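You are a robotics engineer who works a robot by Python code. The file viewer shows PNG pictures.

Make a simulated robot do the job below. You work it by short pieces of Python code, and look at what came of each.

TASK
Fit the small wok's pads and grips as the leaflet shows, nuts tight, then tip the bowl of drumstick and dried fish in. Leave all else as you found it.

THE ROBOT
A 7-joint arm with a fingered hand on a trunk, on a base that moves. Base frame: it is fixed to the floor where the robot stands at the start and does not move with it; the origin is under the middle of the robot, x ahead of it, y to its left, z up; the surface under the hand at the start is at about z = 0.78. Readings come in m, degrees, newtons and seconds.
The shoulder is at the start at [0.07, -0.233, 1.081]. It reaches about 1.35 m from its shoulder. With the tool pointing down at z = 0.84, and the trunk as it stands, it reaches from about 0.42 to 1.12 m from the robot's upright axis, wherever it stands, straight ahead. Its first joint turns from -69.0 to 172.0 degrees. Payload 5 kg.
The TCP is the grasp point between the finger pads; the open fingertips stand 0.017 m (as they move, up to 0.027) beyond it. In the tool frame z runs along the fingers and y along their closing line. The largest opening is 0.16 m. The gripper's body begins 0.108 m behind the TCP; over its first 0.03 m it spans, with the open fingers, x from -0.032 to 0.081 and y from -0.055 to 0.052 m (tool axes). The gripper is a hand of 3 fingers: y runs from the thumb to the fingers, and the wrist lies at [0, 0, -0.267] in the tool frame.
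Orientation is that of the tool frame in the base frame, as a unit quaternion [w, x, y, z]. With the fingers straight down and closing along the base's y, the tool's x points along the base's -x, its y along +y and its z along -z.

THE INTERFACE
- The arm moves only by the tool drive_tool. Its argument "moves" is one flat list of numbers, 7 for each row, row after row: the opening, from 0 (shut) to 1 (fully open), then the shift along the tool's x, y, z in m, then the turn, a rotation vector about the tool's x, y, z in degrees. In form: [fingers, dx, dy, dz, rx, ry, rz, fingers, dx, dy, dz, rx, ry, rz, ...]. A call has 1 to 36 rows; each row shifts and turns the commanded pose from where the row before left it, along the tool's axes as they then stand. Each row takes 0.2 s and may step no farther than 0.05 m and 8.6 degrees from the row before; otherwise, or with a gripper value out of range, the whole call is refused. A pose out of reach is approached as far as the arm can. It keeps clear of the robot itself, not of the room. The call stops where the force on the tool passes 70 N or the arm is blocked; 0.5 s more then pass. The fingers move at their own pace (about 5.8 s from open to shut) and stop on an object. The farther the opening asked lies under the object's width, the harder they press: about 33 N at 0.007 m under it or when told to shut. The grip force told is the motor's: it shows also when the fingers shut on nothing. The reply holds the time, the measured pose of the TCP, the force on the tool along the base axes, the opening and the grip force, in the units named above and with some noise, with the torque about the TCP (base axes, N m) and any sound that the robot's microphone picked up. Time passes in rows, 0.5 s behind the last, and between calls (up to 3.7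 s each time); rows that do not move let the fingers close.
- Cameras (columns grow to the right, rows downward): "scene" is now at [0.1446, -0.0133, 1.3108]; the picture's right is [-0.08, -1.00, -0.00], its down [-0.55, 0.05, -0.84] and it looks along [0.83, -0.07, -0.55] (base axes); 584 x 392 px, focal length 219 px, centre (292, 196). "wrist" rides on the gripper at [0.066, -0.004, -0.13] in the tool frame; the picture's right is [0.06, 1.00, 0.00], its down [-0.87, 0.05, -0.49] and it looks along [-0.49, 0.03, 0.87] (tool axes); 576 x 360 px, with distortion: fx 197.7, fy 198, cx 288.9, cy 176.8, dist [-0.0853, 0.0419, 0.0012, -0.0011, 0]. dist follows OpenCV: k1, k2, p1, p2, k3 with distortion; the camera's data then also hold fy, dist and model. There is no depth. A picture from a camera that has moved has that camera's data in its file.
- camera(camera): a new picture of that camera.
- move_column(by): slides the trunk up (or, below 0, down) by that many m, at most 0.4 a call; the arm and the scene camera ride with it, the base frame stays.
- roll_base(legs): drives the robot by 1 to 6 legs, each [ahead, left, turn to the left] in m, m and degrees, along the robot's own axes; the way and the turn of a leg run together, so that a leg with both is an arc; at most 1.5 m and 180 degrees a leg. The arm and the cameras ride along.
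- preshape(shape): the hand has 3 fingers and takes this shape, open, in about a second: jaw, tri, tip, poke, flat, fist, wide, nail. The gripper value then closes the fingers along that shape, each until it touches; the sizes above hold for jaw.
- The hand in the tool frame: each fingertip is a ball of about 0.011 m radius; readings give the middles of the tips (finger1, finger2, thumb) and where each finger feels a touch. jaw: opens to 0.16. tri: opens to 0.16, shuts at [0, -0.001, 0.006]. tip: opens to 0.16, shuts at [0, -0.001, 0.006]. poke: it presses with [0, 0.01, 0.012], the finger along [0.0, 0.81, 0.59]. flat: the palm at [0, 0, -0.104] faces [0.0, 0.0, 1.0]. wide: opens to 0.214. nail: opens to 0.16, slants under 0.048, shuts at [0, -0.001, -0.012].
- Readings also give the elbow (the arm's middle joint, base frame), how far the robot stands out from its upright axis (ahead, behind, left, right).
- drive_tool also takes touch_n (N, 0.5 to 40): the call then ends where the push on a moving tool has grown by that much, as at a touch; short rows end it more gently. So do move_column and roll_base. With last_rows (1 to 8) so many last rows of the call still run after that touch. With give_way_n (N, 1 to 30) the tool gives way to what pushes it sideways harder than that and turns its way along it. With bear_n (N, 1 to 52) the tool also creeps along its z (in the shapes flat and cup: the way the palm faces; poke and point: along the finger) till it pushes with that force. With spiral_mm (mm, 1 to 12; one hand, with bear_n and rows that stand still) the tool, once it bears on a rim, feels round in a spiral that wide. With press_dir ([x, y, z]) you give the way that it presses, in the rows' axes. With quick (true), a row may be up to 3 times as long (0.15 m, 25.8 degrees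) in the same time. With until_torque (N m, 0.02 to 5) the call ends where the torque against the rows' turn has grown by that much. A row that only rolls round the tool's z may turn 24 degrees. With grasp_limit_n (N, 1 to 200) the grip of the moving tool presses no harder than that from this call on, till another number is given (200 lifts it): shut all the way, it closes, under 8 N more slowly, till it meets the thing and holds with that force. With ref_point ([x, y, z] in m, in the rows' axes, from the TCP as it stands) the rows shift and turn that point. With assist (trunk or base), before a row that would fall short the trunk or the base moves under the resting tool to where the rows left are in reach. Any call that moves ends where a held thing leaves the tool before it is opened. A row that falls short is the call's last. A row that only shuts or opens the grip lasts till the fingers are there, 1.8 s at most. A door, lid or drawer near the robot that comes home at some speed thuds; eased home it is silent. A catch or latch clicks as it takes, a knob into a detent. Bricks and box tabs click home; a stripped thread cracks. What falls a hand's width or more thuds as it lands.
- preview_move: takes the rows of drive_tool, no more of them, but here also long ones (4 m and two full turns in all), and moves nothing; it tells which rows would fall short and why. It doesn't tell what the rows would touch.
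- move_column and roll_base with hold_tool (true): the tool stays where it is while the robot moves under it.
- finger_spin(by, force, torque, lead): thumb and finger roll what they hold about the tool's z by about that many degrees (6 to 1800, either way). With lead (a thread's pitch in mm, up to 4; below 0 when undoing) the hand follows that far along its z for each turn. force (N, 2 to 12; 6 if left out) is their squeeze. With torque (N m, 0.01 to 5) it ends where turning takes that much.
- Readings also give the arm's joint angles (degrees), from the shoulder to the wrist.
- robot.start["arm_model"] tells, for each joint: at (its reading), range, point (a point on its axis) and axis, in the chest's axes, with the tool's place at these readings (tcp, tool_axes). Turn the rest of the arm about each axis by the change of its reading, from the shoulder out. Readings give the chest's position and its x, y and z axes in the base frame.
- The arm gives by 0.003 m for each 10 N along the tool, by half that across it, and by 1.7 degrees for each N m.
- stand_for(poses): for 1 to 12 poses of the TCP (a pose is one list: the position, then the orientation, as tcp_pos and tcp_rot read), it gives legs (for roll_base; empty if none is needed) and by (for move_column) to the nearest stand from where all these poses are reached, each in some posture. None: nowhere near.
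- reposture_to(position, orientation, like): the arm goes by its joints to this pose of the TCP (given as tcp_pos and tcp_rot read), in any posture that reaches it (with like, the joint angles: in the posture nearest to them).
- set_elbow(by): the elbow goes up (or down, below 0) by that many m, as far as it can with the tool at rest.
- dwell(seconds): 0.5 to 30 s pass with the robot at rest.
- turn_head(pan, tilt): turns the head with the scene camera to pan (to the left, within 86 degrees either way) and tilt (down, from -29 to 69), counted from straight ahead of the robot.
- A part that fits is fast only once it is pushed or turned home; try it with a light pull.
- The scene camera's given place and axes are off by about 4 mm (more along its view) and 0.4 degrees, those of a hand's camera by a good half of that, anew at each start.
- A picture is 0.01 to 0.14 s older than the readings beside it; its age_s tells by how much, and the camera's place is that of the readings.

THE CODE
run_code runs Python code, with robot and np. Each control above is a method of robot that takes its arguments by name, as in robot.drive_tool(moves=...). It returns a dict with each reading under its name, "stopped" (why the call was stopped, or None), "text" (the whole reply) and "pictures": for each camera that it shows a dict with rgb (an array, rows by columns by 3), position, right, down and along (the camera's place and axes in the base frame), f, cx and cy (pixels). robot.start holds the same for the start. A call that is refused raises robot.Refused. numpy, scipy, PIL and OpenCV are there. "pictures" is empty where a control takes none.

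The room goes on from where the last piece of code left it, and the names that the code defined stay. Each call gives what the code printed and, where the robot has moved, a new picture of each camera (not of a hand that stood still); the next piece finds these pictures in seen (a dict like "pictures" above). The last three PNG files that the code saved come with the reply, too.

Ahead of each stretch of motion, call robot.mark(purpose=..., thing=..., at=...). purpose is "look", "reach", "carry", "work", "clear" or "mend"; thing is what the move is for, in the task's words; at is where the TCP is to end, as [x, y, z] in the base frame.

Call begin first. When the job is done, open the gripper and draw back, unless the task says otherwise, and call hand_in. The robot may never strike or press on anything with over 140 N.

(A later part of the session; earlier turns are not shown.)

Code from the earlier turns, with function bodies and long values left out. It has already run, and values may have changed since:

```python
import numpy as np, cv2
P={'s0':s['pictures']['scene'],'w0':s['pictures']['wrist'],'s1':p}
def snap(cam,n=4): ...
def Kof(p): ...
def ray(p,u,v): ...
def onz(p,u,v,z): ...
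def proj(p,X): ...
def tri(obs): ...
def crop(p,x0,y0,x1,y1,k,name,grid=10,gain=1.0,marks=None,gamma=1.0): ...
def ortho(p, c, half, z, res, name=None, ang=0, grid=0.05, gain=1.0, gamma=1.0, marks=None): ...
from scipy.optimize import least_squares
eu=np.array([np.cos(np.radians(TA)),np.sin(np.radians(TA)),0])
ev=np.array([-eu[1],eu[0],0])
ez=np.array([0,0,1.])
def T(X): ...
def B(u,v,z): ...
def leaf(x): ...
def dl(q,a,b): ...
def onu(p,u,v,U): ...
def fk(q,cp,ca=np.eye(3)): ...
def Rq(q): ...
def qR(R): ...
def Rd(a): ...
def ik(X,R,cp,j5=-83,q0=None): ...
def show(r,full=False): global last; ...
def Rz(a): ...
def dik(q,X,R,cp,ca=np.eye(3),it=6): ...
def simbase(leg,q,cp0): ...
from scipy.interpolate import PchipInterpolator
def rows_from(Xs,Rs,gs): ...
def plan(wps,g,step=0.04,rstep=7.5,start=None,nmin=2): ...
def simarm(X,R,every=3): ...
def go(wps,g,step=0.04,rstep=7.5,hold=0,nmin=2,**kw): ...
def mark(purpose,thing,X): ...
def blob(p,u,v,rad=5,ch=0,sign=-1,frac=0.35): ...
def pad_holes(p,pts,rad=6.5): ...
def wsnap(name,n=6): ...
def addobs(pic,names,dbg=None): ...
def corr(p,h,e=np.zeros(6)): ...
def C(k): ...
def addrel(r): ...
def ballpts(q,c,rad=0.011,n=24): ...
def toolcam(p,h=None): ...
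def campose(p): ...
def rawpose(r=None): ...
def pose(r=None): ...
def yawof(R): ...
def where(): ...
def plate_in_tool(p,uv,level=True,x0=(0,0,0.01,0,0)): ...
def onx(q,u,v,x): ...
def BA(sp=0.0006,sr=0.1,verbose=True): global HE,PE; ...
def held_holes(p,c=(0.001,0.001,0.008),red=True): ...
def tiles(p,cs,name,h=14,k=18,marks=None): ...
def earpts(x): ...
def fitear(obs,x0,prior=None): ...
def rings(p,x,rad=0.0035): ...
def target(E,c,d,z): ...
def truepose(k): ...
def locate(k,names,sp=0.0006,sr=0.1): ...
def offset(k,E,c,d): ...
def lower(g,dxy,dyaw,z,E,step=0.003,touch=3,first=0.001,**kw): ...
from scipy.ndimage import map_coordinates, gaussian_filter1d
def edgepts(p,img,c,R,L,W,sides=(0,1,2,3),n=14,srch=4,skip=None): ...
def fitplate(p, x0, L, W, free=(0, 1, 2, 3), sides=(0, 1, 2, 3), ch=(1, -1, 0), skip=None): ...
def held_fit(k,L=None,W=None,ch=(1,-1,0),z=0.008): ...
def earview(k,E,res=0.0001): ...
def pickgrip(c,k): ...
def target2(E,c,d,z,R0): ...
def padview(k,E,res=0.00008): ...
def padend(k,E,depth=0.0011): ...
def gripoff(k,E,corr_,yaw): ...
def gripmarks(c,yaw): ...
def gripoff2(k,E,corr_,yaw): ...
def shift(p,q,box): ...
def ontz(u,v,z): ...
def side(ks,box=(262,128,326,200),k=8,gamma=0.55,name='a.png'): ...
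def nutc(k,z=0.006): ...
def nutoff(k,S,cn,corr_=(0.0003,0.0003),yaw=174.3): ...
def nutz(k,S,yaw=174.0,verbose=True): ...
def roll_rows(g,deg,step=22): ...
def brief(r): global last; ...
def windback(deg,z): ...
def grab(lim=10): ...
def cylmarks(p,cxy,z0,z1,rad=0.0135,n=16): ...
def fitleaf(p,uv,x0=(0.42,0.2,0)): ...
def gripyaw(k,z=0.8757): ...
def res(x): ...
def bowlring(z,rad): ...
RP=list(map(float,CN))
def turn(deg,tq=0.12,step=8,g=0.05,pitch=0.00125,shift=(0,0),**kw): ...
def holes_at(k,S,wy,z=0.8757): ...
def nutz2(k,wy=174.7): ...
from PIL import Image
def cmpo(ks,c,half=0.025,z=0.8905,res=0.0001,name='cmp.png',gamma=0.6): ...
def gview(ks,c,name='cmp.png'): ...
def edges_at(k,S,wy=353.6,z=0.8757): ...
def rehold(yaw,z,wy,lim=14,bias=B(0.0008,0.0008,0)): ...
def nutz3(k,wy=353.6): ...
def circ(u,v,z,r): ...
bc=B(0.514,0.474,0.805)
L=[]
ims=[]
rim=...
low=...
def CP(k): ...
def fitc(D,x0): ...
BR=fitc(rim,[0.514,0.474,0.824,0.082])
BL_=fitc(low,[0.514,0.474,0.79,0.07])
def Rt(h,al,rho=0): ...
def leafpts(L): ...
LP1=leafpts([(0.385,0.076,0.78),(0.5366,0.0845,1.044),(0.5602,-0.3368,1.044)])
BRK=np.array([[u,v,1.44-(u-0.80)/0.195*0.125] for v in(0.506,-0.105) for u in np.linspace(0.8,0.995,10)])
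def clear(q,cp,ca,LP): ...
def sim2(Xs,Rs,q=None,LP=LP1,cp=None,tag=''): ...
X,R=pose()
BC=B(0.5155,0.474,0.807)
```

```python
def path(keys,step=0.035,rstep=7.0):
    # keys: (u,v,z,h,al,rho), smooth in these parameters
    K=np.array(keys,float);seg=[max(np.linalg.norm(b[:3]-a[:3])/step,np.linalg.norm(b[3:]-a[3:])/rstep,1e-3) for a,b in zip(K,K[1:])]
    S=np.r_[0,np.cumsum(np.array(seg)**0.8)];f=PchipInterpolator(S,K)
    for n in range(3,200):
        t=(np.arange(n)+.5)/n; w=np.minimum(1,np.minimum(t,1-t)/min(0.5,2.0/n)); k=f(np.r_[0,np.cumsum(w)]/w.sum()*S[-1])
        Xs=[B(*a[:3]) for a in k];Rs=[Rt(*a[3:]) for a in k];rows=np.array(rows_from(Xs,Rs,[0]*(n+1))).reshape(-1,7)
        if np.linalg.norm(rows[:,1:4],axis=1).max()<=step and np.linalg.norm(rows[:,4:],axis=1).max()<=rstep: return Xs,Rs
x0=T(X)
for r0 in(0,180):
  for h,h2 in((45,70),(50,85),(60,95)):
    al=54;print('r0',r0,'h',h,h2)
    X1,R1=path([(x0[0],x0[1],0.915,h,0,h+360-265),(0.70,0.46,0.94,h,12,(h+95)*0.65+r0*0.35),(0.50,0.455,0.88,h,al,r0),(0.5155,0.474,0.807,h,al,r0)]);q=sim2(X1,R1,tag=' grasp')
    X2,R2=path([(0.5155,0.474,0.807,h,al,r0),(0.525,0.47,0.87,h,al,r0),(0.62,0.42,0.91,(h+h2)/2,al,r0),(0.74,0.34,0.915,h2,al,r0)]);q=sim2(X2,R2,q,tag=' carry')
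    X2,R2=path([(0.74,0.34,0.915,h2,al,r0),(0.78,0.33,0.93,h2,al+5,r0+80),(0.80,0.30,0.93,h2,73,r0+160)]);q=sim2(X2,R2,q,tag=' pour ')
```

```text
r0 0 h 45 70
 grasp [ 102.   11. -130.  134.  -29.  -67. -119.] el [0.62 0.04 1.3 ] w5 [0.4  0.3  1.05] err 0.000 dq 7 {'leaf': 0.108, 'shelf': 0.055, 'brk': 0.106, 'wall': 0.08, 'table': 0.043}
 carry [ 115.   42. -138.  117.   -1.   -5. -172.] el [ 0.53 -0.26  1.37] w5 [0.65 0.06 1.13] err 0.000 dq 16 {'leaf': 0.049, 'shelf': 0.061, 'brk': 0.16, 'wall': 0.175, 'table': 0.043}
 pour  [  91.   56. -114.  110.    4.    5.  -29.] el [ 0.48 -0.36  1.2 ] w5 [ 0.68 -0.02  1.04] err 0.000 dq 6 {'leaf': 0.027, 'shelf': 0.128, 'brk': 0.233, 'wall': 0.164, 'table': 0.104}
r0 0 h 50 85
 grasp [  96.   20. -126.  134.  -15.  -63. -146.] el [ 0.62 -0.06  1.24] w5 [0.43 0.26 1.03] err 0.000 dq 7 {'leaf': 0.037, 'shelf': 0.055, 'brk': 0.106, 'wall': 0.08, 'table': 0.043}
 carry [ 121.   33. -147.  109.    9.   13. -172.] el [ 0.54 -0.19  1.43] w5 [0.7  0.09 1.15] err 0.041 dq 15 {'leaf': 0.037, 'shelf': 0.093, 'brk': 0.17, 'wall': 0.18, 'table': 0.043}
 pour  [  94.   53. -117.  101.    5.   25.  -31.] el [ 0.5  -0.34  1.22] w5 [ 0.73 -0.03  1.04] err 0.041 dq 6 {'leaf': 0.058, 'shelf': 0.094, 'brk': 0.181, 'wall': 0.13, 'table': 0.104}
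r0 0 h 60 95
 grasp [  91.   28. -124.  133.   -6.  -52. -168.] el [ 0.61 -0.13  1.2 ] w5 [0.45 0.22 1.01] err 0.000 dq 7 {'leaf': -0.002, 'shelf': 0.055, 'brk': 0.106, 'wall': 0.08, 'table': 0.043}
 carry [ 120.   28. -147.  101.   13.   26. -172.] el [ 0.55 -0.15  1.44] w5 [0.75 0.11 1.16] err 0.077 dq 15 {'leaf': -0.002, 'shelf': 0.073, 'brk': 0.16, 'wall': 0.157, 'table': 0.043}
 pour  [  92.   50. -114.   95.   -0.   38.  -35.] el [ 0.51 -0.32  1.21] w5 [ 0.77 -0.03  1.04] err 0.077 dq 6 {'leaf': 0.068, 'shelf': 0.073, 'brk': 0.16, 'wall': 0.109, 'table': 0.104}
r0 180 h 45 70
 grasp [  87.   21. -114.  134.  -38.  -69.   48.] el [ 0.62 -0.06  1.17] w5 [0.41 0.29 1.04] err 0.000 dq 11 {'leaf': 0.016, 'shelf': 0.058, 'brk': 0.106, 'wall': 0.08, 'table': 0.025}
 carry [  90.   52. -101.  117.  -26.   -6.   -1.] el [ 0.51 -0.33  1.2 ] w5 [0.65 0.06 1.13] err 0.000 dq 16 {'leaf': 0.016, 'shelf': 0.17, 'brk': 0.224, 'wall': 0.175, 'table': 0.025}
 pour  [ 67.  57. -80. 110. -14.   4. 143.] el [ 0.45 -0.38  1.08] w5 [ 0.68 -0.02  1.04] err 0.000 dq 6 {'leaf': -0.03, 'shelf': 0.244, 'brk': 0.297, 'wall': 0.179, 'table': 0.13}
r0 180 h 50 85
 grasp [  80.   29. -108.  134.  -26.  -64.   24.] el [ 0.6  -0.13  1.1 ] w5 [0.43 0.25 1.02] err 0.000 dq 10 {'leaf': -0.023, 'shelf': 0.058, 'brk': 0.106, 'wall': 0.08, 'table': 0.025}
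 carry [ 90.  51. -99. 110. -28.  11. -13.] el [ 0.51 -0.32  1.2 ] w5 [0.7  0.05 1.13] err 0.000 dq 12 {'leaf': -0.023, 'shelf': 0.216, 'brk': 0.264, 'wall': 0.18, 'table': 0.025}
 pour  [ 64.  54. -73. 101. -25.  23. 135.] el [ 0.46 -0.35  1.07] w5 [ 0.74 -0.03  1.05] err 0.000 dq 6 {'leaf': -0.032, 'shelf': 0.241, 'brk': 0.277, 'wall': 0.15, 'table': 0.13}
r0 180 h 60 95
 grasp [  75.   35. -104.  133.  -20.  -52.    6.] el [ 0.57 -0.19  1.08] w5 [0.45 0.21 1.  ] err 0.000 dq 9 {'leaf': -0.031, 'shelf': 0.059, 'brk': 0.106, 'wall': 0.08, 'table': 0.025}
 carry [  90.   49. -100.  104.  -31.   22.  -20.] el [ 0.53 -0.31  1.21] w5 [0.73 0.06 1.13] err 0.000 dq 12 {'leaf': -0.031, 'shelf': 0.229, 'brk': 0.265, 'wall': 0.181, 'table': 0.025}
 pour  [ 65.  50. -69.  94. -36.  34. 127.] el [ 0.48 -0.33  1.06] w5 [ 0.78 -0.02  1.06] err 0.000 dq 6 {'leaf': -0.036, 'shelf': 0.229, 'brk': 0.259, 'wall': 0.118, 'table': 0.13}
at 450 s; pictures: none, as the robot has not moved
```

```python
for k in P:
    if k[0]=='s': print(k,T(P[k]['position']).round(2),T(P[k]['along']).round(2))
cp0=np.array(last['chest position'])
for du,dv,dz in((-0.30,0,0),(-0.30,0,-0.15),(-0.38,0,0)):
  cp=cp0+B(du,dv,dz)
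  for h,h2 in((20,5),(30,12),(35,22)):
    al=54;print(du,dv,dz,'h',h,h2)
    X1,R1=path([(x0[0]+du,x0[1]+dv,0.93,h,0,h+360-265),(0.50,0.465,0.885,h,al,0),(0.5155,0.474,0.807,h,al,0)]);q=sim2(X1,R1,cp=cp,tag=' grasp')
    X2,R2=path([(0.5155,0.474,0.807,h,al,0),(0.525,0.47,0.87,h,al,0),(0.62,0.44,0.91,(h+h2)/2,al,0),(0.78,0.39,0.915,h2,al,0)]);q=sim2(X2,R2,q,cp=cp,tag=' carry')
    X2,R2=path([(0.78,0.39,0.915,h2,al,0),(0.80,0.36,0.93,h2,al+5,80),(0.79,0.33,0.93,h2,73,160)]);q=sim2(X2,R2,q,cp=cp,tag=' pour ')
```

```text
s0 [0.12 0.09 1.31] [ 0.66  0.51 -0.55]
s1 [0.13 0.03 1.3 ] [ 0.78 -0.03 -0.62]
s2 [0.13 0.03 1.43] [ 0.78 -0.03 -0.62]
s3 [0.05 0.1  1.4 ] [ 0.01  0.44 -0.9 ]
s4 [0.1  0.24 1.44] [ 0.8   0.03 -0.59]
s5 [0.1  0.23 1.44] [ 0.81  0.03 -0.59]
s6 [0.1  0.24 1.44] [ 0.8   0.03 -0.59]
s7 [0.1  0.24 1.44] [ 0.8   0.03 -0.59]
s8 [0.1  0.24 1.44] [ 0.8   0.03 -0.59]
s9 [0.1  0.24 1.44] [ 0.8   0.03 -0.59]
s_a [0.1  0.24 1.44] [ 0.8   0.03 -0.59]
s_b [0.1  0.24 1.43] [ 0.8   0.03 -0.59]
s_c [0.1  0.24 1.43] [ 0.8   0.03 -0.59]
-0.3 0 0 h 20 5
 grasp [ 112.    0. -142.  104.  -34.  -44.  -91.] el [0.28 0.13 1.39] w5 [0.3  0.39 1.06] err 0.000 dq 4 {'leaf': 0.296, 'shelf': 0.22, 'brk': 0.306, 'wall': 0.079, 'table': 0.043}
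 carry [ 112.    4. -144.   76.  -34.  -21.  -99.] el [0.29 0.09 1.39] w5 [0.51 0.36 1.15] err 0.000 dq 4 {'leaf': 0.229, 'shelf': 0.284, 'brk': 0.374, 'wall': 0.139, 'table': 0.043}
 pour  [  85.   29. -101.   84.  -14.  -58.    3.] el [ 0.31 -0.13  1.16] w5 [0.5  0.23 1.05] err 0.000 dq 5 {'leaf': 0.056, 'shelf': 0.276, 'brk': 0.374, 'wall': 0.198, 'table': 0.104}
-0.3 0 0 h 30 12
 grasp [ 111.    7. -142.  106.  -19.  -43. -114.] el [0.3  0.06 1.38] w5 [0.32 0.33 1.05] err 0.000 dq 4 {'leaf': 0.246, 'shelf': 0.22, 'brk': 0.306, 'wall': 0.079, 'table': 0.043}
 carry [ 111.    9. -141.   78.  -29.  -21. -109.] el [0.3  0.05 1.38] w5 [0.52 0.32 1.15] err 0.000 dq 4 {'leaf': 0.196, 'shelf': 0.281, 'brk': 0.376, 'wall': 0.155, 'table': 0.043}
 pour  [ 81.  32. -96.  85.  -7. -51. -10.] el [ 0.29 -0.16  1.12] w5 [0.5  0.2  1.04] err 0.000 dq 5 {'leaf': 0.033, 'shelf': 0.276, 'brk': 0.376, 'wall': 0.21, 'table': 0.104}
-0.3 0 0 h 35 22
 grasp [ 110.   11. -142.  106.  -12.  -41. -124.] el [0.3  0.03 1.37] w5 [0.34 0.31 1.05] err 0.000 dq 4 {'leaf': 0.22, 'shelf': 0.22, 'brk': 0.306, 'wall': 0.079, 'table': 0.043}
 carry [ 111.   13. -141.   79.  -19.  -18. -122.] el [0.3  0.01 1.38] w5 [0.53 0.27 1.14] err 0.000 dq 4 {'leaf': 0.156, 'shelf': 0.278, 'brk': 0.378, 'wall': 0.162, 'table': 0.043}
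 pour  [ 78.  35. -92.  86.  -5. -38. -18.] el [ 0.28 -0.19  1.11] w5 [0.51 0.15 1.03] err 0.000 dq 5 {'leaf': 0.003, 'shelf': 0.276, 'brk': 0.378, 'wall': 0.226, 'table': 0.104}
-0.3 0 -0.15 h 20 5
 grasp [ 122.    6. -134.  109.  -42.  -36.  -92.] el [0.25 0.07 1.33] w5 [0.29 0.39 1.05] err 0.000 dq 5 {'leaf': 0.29, 'shelf': 0.233, 'brk': 0.314, 'wall': 0.07, 'table': 0.043}
 carry [ 120.    8. -136.   77.  -41.  -15. -103.] el [0.26 0.05 1.31] w5 [0.51 0.36 1.14] err 0.000 dq 4 {'leaf': 0.21, 'shelf': 0.304, 'brk': 0.374, 'wall': 0.139, 'table': 0.043}
 pour  [ 94.  29. -96.  87. -34. -56.  15.] el [ 0.31 -0.13  1.09] w5 [0.5  0.24 1.07] err 0.000 dq 5 {'leaf': 0.056, 'shelf': 0.289, 'brk': 0.374, 'wall': 0.198, 'table': 0.104}
-0.3 0 -0.15 h 30 12
 grasp [ 120.   13. -133.  111.  -30.  -35. -111.] el [0.27 0.   1.31] w5 [0.31 0.33 1.05] err 0.000 dq 4 {'leaf': 0.242, 'shelf': 0.233, 'brk': 0.314, 'wall': 0.07, 'table': 0.043}
 carry [ 119.   12. -134.   79.  -36.  -15. -112.] el [0.27 0.01 1.31] w5 [0.51 0.32 1.14] err 0.000 dq 4 {'leaf': 0.181, 'shelf': 0.301, 'brk': 0.376, 'wall': 0.155, 'table': 0.043}
 pour  [ 91.  33. -92.  88. -26. -50.   2.] el [ 0.3  -0.17  1.06] w5 [0.51 0.2  1.05] err 0.000 dq 5 {'leaf': 0.031, 'shelf': 0.288, 'brk': 0.376, 'wall': 0.21, 'table': 0.104}
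-0.3 0 -0.15 h 35 22
 grasp [ 119.   17. -132.  111.  -25.  -33. -120.] el [ 0.27 -0.03  1.3 ] w5 [0.32 0.31 1.05] err 0.000 dq 4 {'leaf': 0.218, 'shelf': 0.233, 'brk': 0.314, 'wall': 0.07, 'table': 0.043}
 carry [ 119.   17. -133.   80.  -28.  -12. -124.] el [ 0.27 -0.03  1.3 ] w5 [0.52 0.27 1.14] err 0.000 dq 4 {'leaf': 0.142, 'shelf': 0.299, 'brk': 0.378, 'wall': 0.162, 'table': 0.043}
 pour  [ 88.  37. -88.  89. -21. -39.  -8.] el [ 0.28 -0.2   1.04] w5 [0.51 0.16 1.04] err 0.000 dq 5 {'leaf': 0.002, 'shelf': 0.289, 'brk': 0.378, 'wall': 0.226, 'table': 0.104}
-0.38 0 0 h 20 5
 grasp [ 111.    1. -145.   95.  -27.  -37. -100.] el [0.21 0.12 1.38] w5 [0.29 0.38 1.05] err 0.000 dq 4 {'leaf': 0.296, 'shelf': 0.288, 'brk': 0.378, 'wall': 0.079, 'table': 0.043}
 carry [ 107.    2. -145.   61.  -31.  -12. -104.] el [0.22 0.12 1.35] w5 [0.5  0.36 1.14] err 0.000 dq 5 {'leaf': 0.231, 'shelf': 0.308, 'brk': 0.374, 'wall': 0.139, 'table': 0.043}
 pour  [ 82.  25. -96.  71. -10. -50.  -6.] el [ 0.23 -0.09  1.13] w5 [0.49 0.23 1.04] err 0.000 dq 5 {'leaf': 0.077, 'shelf': 0.293, 'brk': 0.374, 'wall': 0.198, 'table': 0.104}
-0.38 0 0 h 30 12
 grasp [ 110.    7. -144.   96.  -14.  -35. -118.] el [0.22 0.06 1.37] w5 [0.31 0.33 1.05] err 0.000 dq 4 {'leaf': 0.26, 'shelf': 0.288, 'brk': 0.378, 'wall': 0.079, 'table': 0.043}
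 carry [ 107.    6. -143.   63.  -25.  -12. -114.] el [0.23 0.08 1.34] w5 [0.51 0.32 1.14] err 0.000 dq 5 {'leaf': 0.2, 'shelf': 0.305, 'brk': 0.376, 'wall': 0.155, 'table': 0.043}
 pour  [ 78.  28. -89.  72.  -7. -42. -16.] el [ 0.22 -0.12  1.1 ] w5 [0.49 0.2  1.03] err 0.000 dq 4 {'leaf': 0.055, 'shelf': 0.293, 'brk': 0.376, 'wall': 0.21, 'table': 0.104}
-0.38 0 0 h 35 22
 grasp [ 109.   10. -144.   96.   -8.  -32. -127.] el [0.23 0.03 1.36] w5 [0.32 0.3  1.04] err 0.000 dq 4 {'leaf': 0.234, 'shelf': 0.288, 'brk': 0.378, 'wall': 0.079, 'table': 0.043}
 carry [ 107.   10. -143.   64.  -16.   -9. -124.] el [0.23 0.04 1.34] w5 [0.52 0.28 1.14] err 0.000 dq 5 {'leaf': 0.157, 'shelf': 0.303, 'brk': 0.378, 'wall': 0.162, 'table': 0.043}
 pour  [ 76.  30. -86.  72.  -7. -30. -23.] el [ 0.21 -0.15  1.09] w5 [0.5  0.16 1.03] err 0.000 dq 4 {'leaf': 0.023, 'shelf': 0.295, 'brk': 0.378, 'wall': 0.226, 'table': 0.104}
at 450 s; pictures: none, as the robot has not moved
```

```python
p=P['s3'];mk=np.vstack([circ(-0.345,0.226,0.0,0.30),circ(-0.045,0.226,0,0.28)[::2]])
crop(p,0,0,584,392,2,'a.png',grid=100,marks=proj(p,mk),gamma=0.7)
```

```text
at 450 s; pictures: a.png
```

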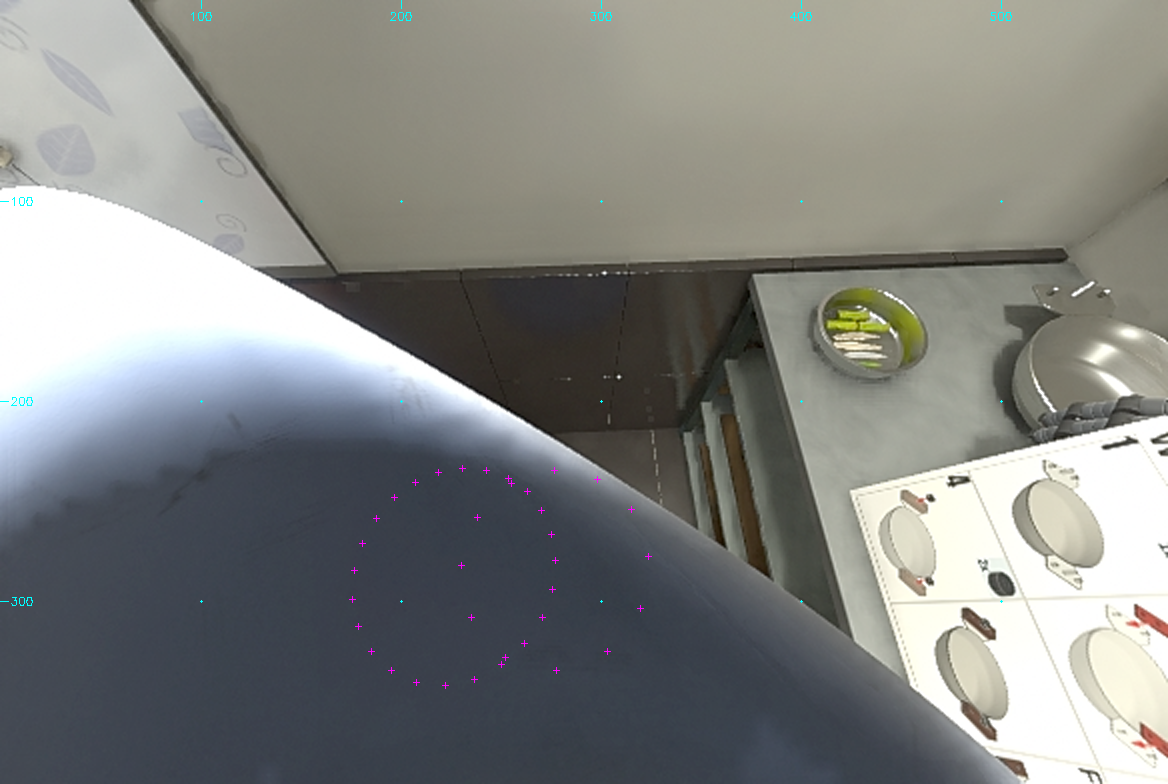

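```python
def pano(k,az=(120,270),el=(-45,15),res=0.125):
    p=C(k);A,E=np.meshgrid(np.radians(np.arange(az[1],az[0],-res)),np.radians(np.arange(el[1],el[0],-res)))
    D=np.cos(E)[...,None]*(np.cos(A)[...,None]*eu+np.sin(A)[...,None]*ev)+np.sin(E)[...,None]*ez
    uv=proj(p,(p['position']+D).reshape(-1,3)).reshape(A.shape+(2,)).astype(np.float32);uv[D@p['along']<0.4]=-10
    a=cv2.remap(p['rgb'],uv[...,0],uv[...,1],cv2.INTER_CUBIC);a=np.clip(255*(a/255)**0.55,0,255).astype(np.uint8)
    for x in range(az[0],az[1],15): cv2.putText(a,str(x),(int((az[1]-x)/res),12),0,0.4,(0,255,255),1)
    cv2.putText(a,k+str(T(p['position']).round(2)),(5,30),0,0.5,(0,255,255),1);return a
Image.fromarray(np.vstack([pano(k) for k in('w_c','f6')])).save('a.png')
Image.fromarray(np.vstack([pano(k) for k in('w_b','n2a')])).save('b.png')
```

```text
at 450 s; pictures: a.png, b.png
```

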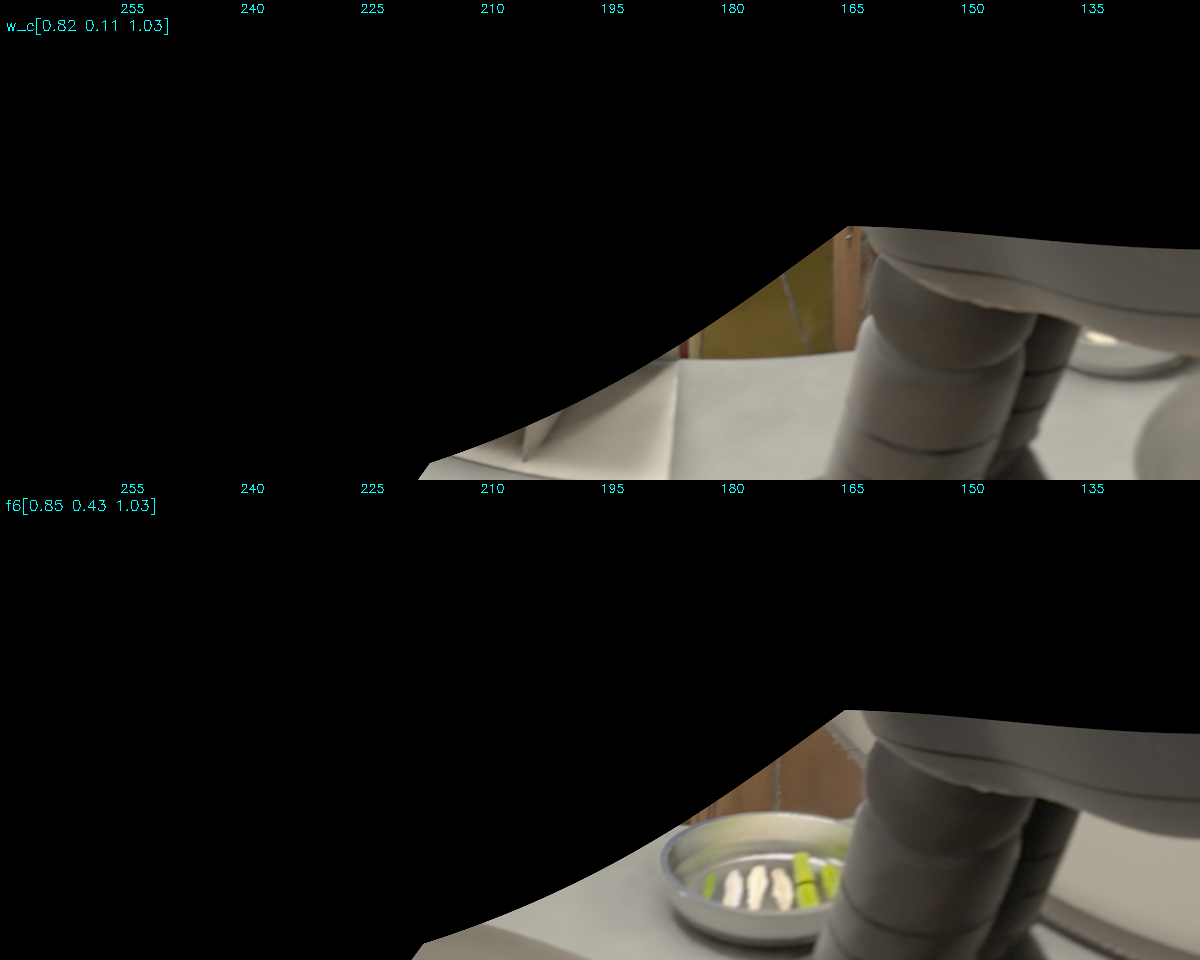

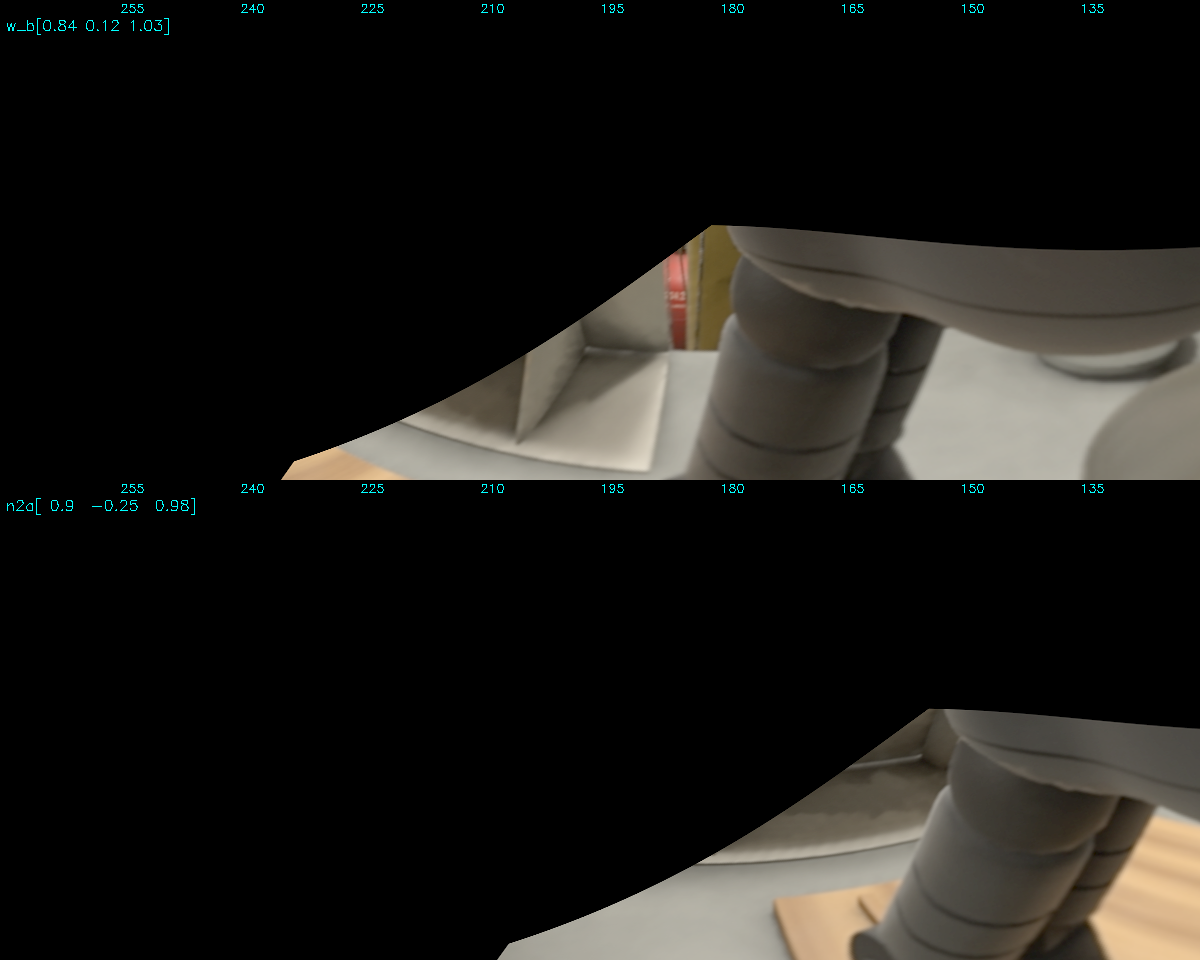

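```python
good=[]
for k,p in P.items():
    if p['rgb'].shape[0]!=360: continue
    d=B(-0.6,0.25,0.45)-p['position'];d/=np.linalg.norm(d)
    if d@p['along']>0.45:
        uv=proj(p,p['position']+d)[0]
        if 0<uv[0]<576 and 0<uv[1]<360: good.append((k,uv.round(),T(p['position']).round(2)))
print(good)
ks=[g[0] for g in good if abs(g[1][0]-290)>150][:12]; ks+=['f3']*(12-len(ks))
ims=[pano(k,(160,205),(-35,-8),0.1) for k in ks]
Image.fromarray(np.vstack([np.hstack(ims[i:i+3]) for i in range(0,12,3)])).save('a.png')
```

```text
[('w53', array([264., 332.]), array([0.87, 0.19, 1.03])), ('w54', array([264., 333.]), array([0.87, 0.18, 1.03])), ('w57', array([264., 331.]), array([0.86, 0.19, 1.03])), ('w58', array([280., 327.]), array([0.86, 0.18, 1.05])), ('w64', array([284., 329.]), array([0.85, 0.17, 1.04])), ('w65', array([283., 332.]), array([0.85, 0.18, 1.03])), ('w66', array([376., 322.]), array([0.85, 0.15, 1.03])), ('r1', array([282., 330.]), array([0.85, 0.17, 1.04])), ('r1g', array([284., 331.]), array([0.85, 0.17, 1.03])), ('r2', array([283., 329.]), array([0.86, 0.18, 1.04])), ('r2g', array([283., 330.]), array([0.85, 0.18, 1.03])), ('r3', array([284., 327.]), array([0.86, 0.17, 1.04])), ('r3g', array([285., 332.]), array([0.85, 0.17, 1.03])), ('r4', array([271., 329.]), array([0.85, 0.18, 1.03])), ('r4g', array([271., 330.]), array([0.85, 0.18, 1.03])), ('w70', array([334., 327.]), array([0.85, 0.16, 1.03])), ('w_a', array([334., 327.]), array([0.85, 0.16, 1.03])), ('w_b', array([462., 295.]), array([0.83, 0.13, 1.03])), ('w_c', array([560., 261.]), array([0.82, 0.11, 1.03])), ('f0', array([334., 327.]), array([0.89, 0.5 , 1.05])), ('f1', array([334., 329.]), array([0.89, 0.5 , 1.04])), ('f2', array([335., 331.]), array([0.88, 0.5 , 1.03])), ('f3', array([440.,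 307.]), array([0.88, 0.47, 1.03])), ('r5', array([335., 328.]), array([0.88, 0.5 , 1.04])), ('r5g', array([337., 333.]), array([0.88, 0.5 , 1.03])), ('r6', array([333., 333.]), array([0.88, 0.5 , 1.04])), ('r6g', array([335., 331.]), array([0.89, 0.5 , 1.03])), ('r7', array([335., 329.]), array([0.89, 0.5 , 1.04])), ('r7g', array([335., 331.]), array([0.89, 0.5 , 1.03])), ('r8', array([332., 330.]), array([0.89, 0.5 , 1.04])), ('r8g', array([335., 331.]), array([0.89, 0.5 , 1.03])), ('r9', array([335., 329.]), array([0.89, 0.5 , 1.04])), ('r9g', array([336., 331.]), array([0.89, 0.5 , 1.03])), ('r10', array([335., 331.]), array([0.88, 0.5 , 1.04])), ('r10g', array([335., 331.]), array([0.88, 0.5 , 1.03])), ('f5', array([335., 331.]), array([0.88, 0.5 , 1.03]))]
at 450 s; pictures: a.png
```

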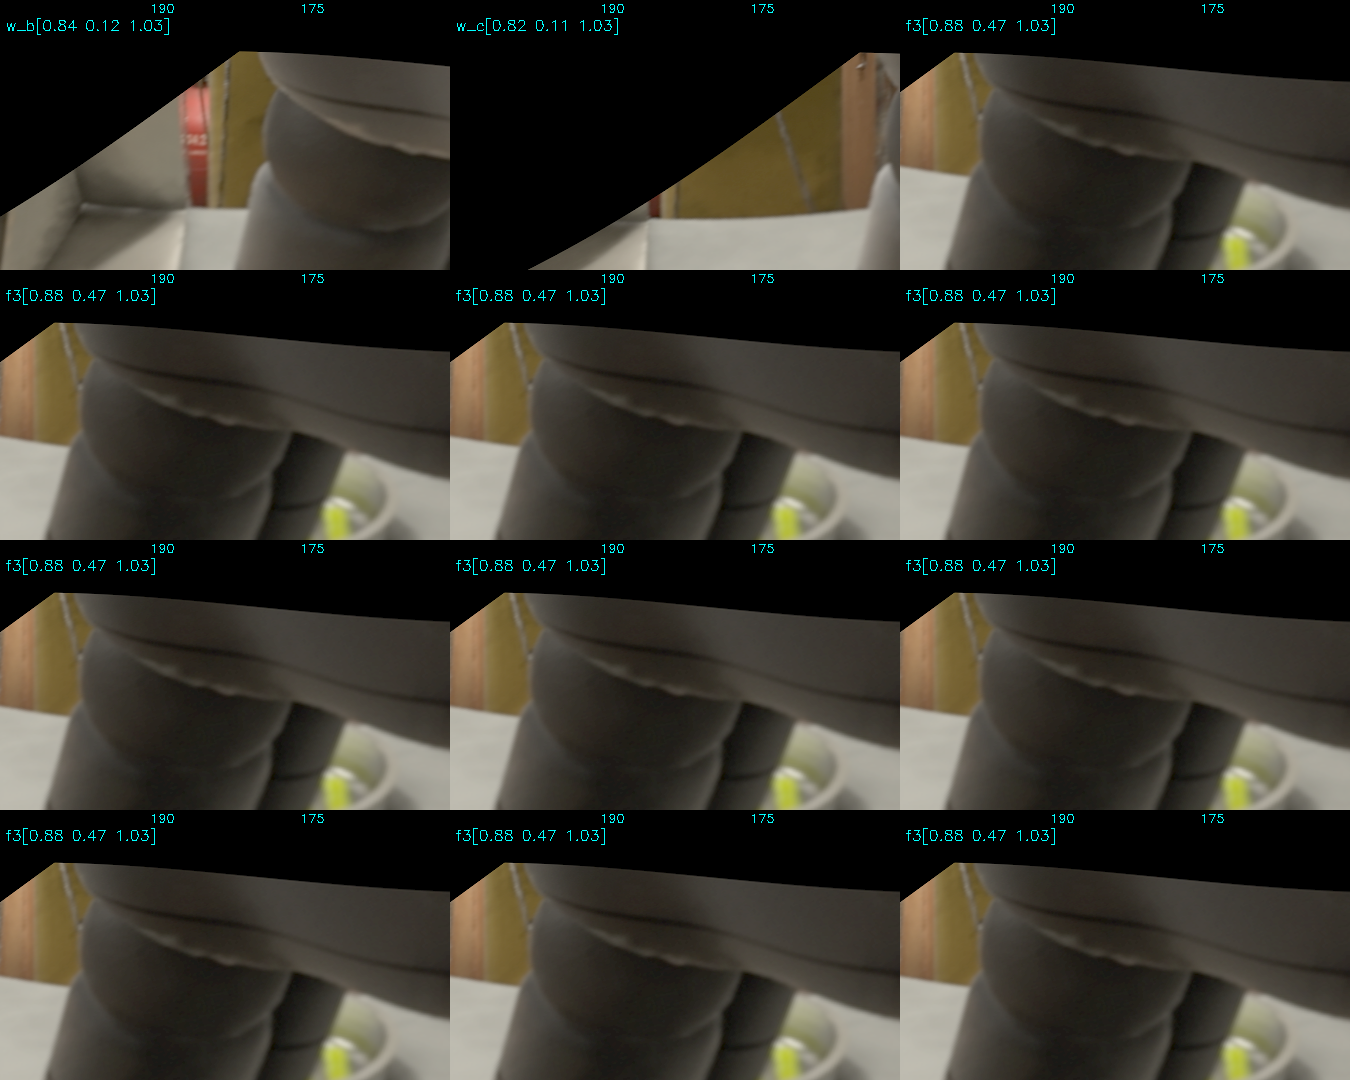

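```python
X,R=pose(); mark('clear','nut on the far grip',X+[0,0,0.03])
r=robot.drive_tool(moves=[0.24,0,0,0,0,0,-1.0, 0.24,0,0,-0.0005,0,0,-0.5, 0.24,0,0,-0.001,0,0,0, 0.24,0,0,-0.005,0,0,0, 0.24,0,0,-0.013,0,0,0, 0.24,0,0,-0.011,0,0,0],ref_point=RP); brief(r); print(r.get('touch'))
assert r.get('touch') is None and r['gripper_force']<1 and pose()[0][2]>0.922
wsnap('f8',8)
mark('reach','bowl of drumstick and dried fish',BC)
r=robot.roll_base(legs=[[-0.297,0.04,0]]); show(r); print(r['robot x, y, heading'],T(np.r_[r['robot x, y, heading'][:2],0]))
wsnap('b0',8); P['s_d']=snap('scene',8)
crop(P['s_d'],190,150,350,270,7,'a.png',marks=proj(P['s_d'],np.vstack([circ(*BR),circ(0.802,0.333,0.858,0.12)])))
crop(C('b0'),200,60,400,230,5,'b.png',marks=proj(C('b0'),circ(*BR)),gamma=0.8)
```

```text
t 452.1 [0.8217 0.4939 0.9285] axis [0.8183 0.4942] yaw 265.8 F [ 0.5  0.3 -0.4] Mz 0.01 w 0.039 gf 0.1 j7 -8.5 el [0.58 0.13 1.39] | 
None
t 454.5 stop None | uvz [0.5247 0.4834 0.9299] yaw 265.8 z-axis [ 0.004  0.005 -1.   ] | F [-0.7  1.2  0.8] M [-0.01  0.01  0.02] w 0.039 gf 0.0
   q [109.9, 0.2, -118.5, 67.2, -70.8, 28.7, -8.6] elbow [0.29 0.12 1.38] chest z 1.2096
    fingertips: [[0.0146, 0.0302, 0.0071], [-0.0149, 0.0295, 0.0062], [-0.0001, -0.0312, 0.0048]]
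    stops so far: 1
[-0.1107, 0.393, -32.1] [-0.3469  0.2153  0.    ]
at 454 s; pictures: scene, wrist, a.png, b.png
```

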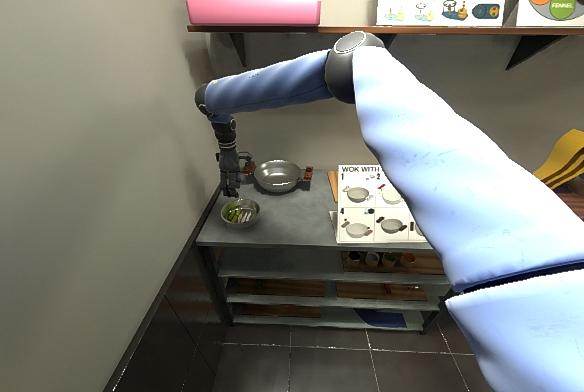

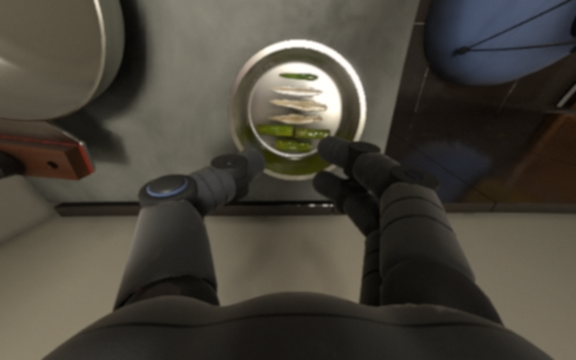

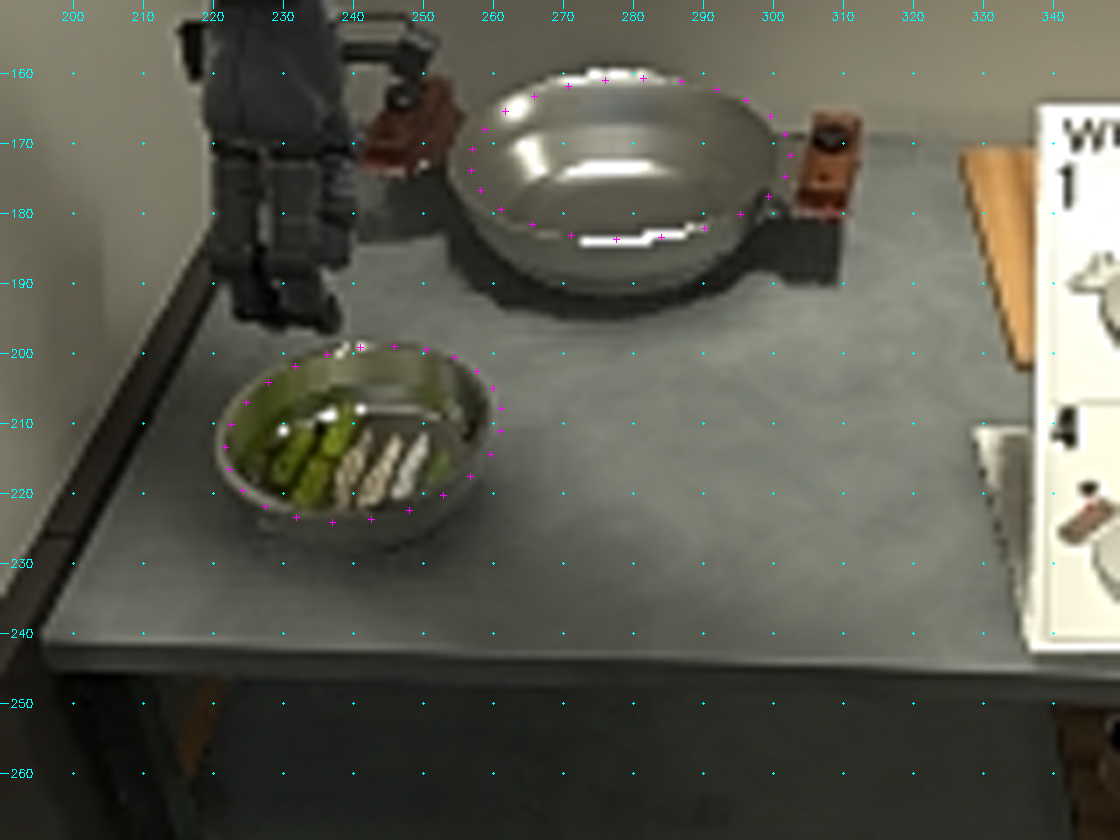

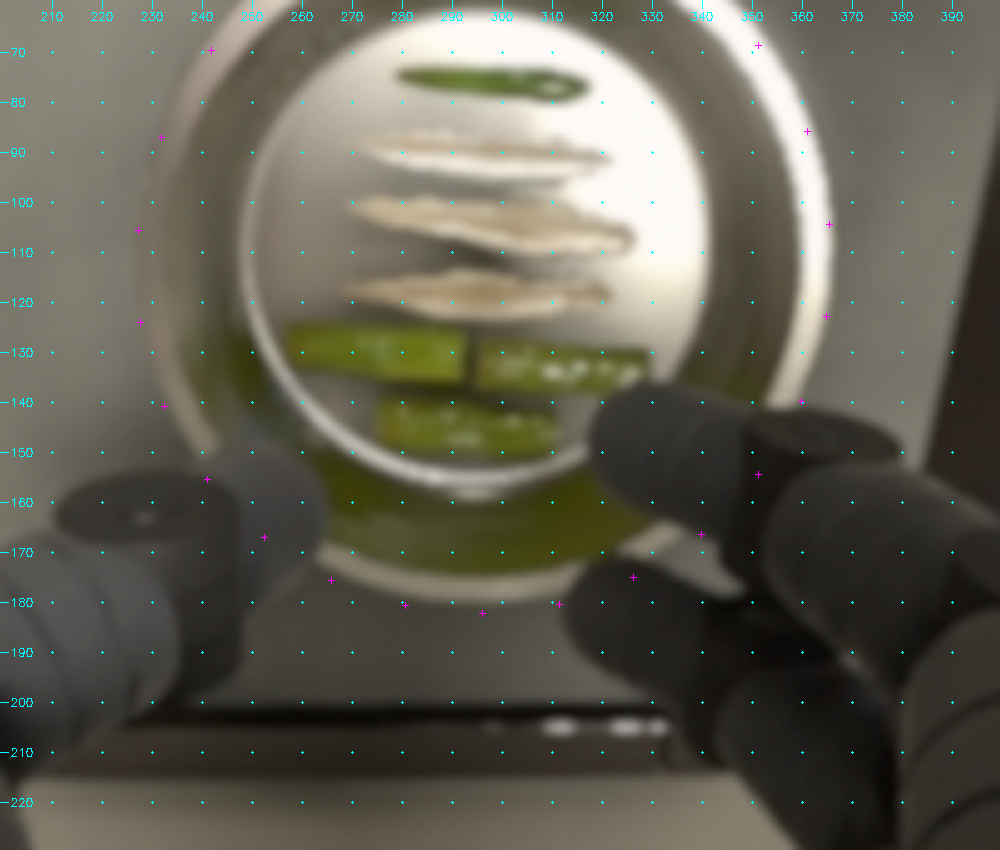

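```python
p=C('b0');img=p['rgb'].astype(float).sum(2);pts=[]
for a in np.radians(np.arange(0,360,10)):
    rr=np.arange(0.0785,0.092,0.0002);Q=np.array([B(BR[0]+r_*np.cos(a),BR[1]+r_*np.sin(a),0.824) for r_ in rr]);pr=map_coordinates(img,proj(p,Q)[:,::-1].T,order=1);g_=gaussian_filter1d(pr,4,order=1,mode='nearest');i=g_.argmin()
    if g_[i]<-2 and 3<i<len(rr)-4: pts.append(T(Q[i])[:2])
pts=np.array(pts);f=least_squares(lambda x:np.linalg.norm(pts-x[:2],axis=1)-x[2],[0.516,0.474,0.083],loss='cauchy',f_scale=0.0005);print(f.x,len(pts),np.median(abs(f.fun)))
bu,bv,br=f.x
crop(p,0,0,400,230,3,'b.png',grid=20,marks=proj(p,np.vstack([circ(bu,bv,0.824,br),circ(0.802,0.333,0.858,0.122)])),gamma=0.8)
X,R=pose();x0=T(X);h=15;al=54
GB=B(bu,bv,0.807)-Rt(h,al)@[0,0,0.005];gb=T(GB);print(gb)
X1,R1=path([(*x0,h,0,h+360-yawof(R)),(0.505,0.472,0.90,h,40,25),(gb[0]-0.012,gb[1]-0.003,0.855,h,al,0)]);q=sim2(X1,R1,tag=' pre');print(len(X1))
rows=rows_from(X1,R1,[0.92]*len(X1));print(robot.preview_move(moves=rows)['text'])
```

```text
[0.5167 0.4709 0.0832] 26 0.00015245137092920885
[0.5127 0.4698 0.8099]
 pre [ 119.   -6. -143.  107.  -42.  -39.  -75.] el [0.25 0.17 1.45] w5 [0.26 0.42 1.1 ] err 0.000 dq 4 {'leaf': 0.303, 'shelf': 0.223, 'brk': 0.309, 'wall': 0.093, 'table': 0.091}
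24
every row is in reach
fingertips at the last pose, as now bent (base frame): [[0.686, -0.025, 0.863], [0.669, -0.017, 0.84], [0.705, 0.034, 0.853]]
at 454 s; pictures: scene, wrist, b.png
```

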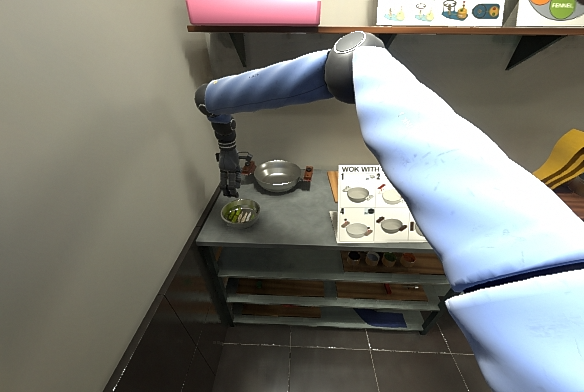

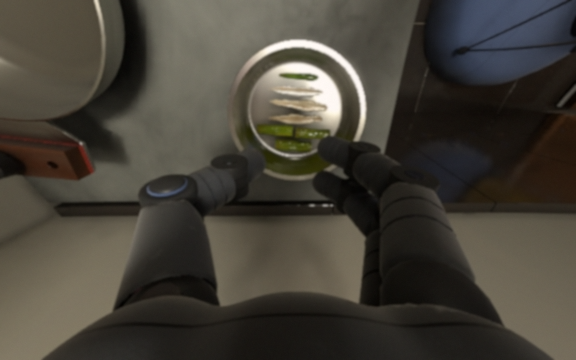

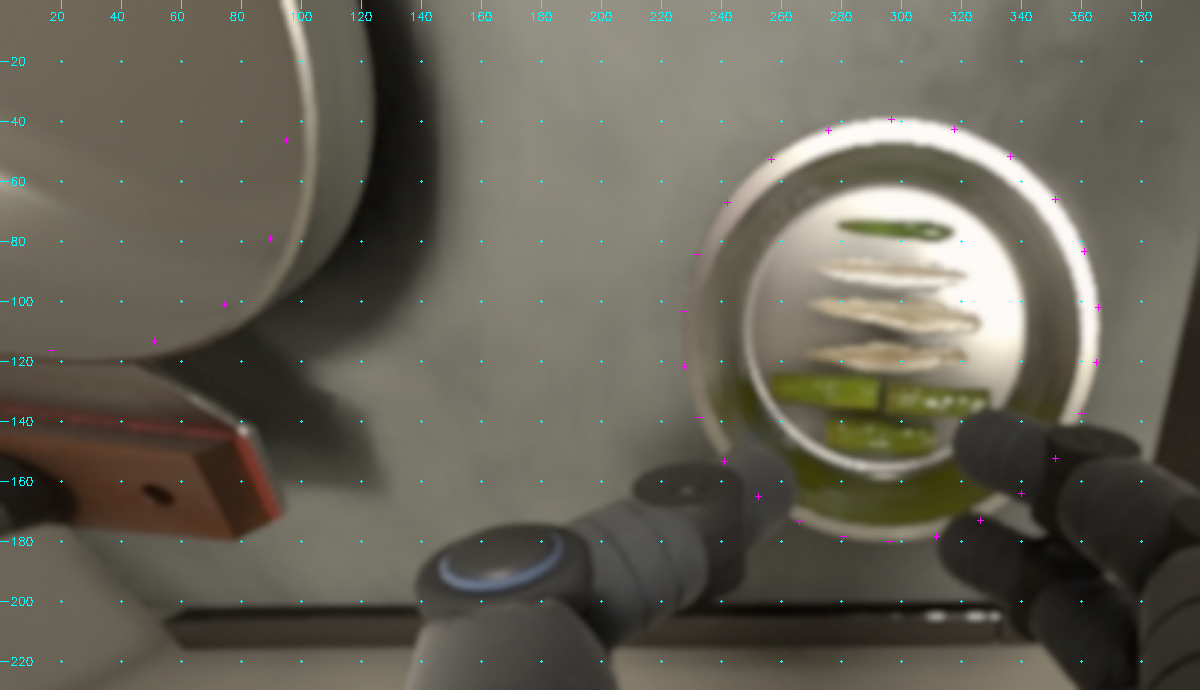

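```python
mark('reach','bowl of drumstick and dried fish',GB)
r=robot.preshape(shape='wide'); show(r)
r=robot.drive_tool(moves=rows); show(r)
wsnap('b1',8);p=C('b1');crop(p,110,60,470,300,3,'a.png',grid=20,marks=proj(p,circ(bu,bv,0.824,br)),gamma=0.7)
P['s_e']=snap('scene',6);crop(P['s_e'],160,150,300,270,7,'b.png')
```

```text
t 455.4 stop None | uvz [0.5249 0.484  0.9291] yaw 265.8 z-axis [ 0.003  0.005 -1.   ] | F [0.3 0.3 0.1] M [ 0.01 -0.01 -0.03] w 0.174 gf 0.0
   q [109.9, 0.2, -118.5, 67.2, -70.9, 28.8, -8.6] elbow [0.29 0.12 1.38] chest z 1.2099
    fingertips: [[0.015, 0.114, -0.0074], [-0.0153, 0.1141, -0.0085], [-0.0001, -0.1153, -0.0115]]
    stops so far: 1
t 460.7 stop None | uvz [0.5014 0.4693 0.8557] yaw 14.3 z-axis [ 0.783  0.216 -0.584] | F [-0.4  0.2 -0.3] M [ 0.02 -0.01  0.  ] w 0.1964 gf 0.1
   q [108.0, 5.4, -126.8, 105.8, -54.8, -45.9, -86.0] elbow [0.3  0.07 1.37] chest z 1.2091
    fingertips: [[0.0144, 0.1093, -0.006], [-0.0145, 0.1089, -0.0058], [0.0007, -0.1105, -0.0068]]
    joints allow a turn about the tool's z of: [360.0, -100.0]
    stops so far: 1
at 461 s; pictures: scene, wrist, a.png, b.png
```

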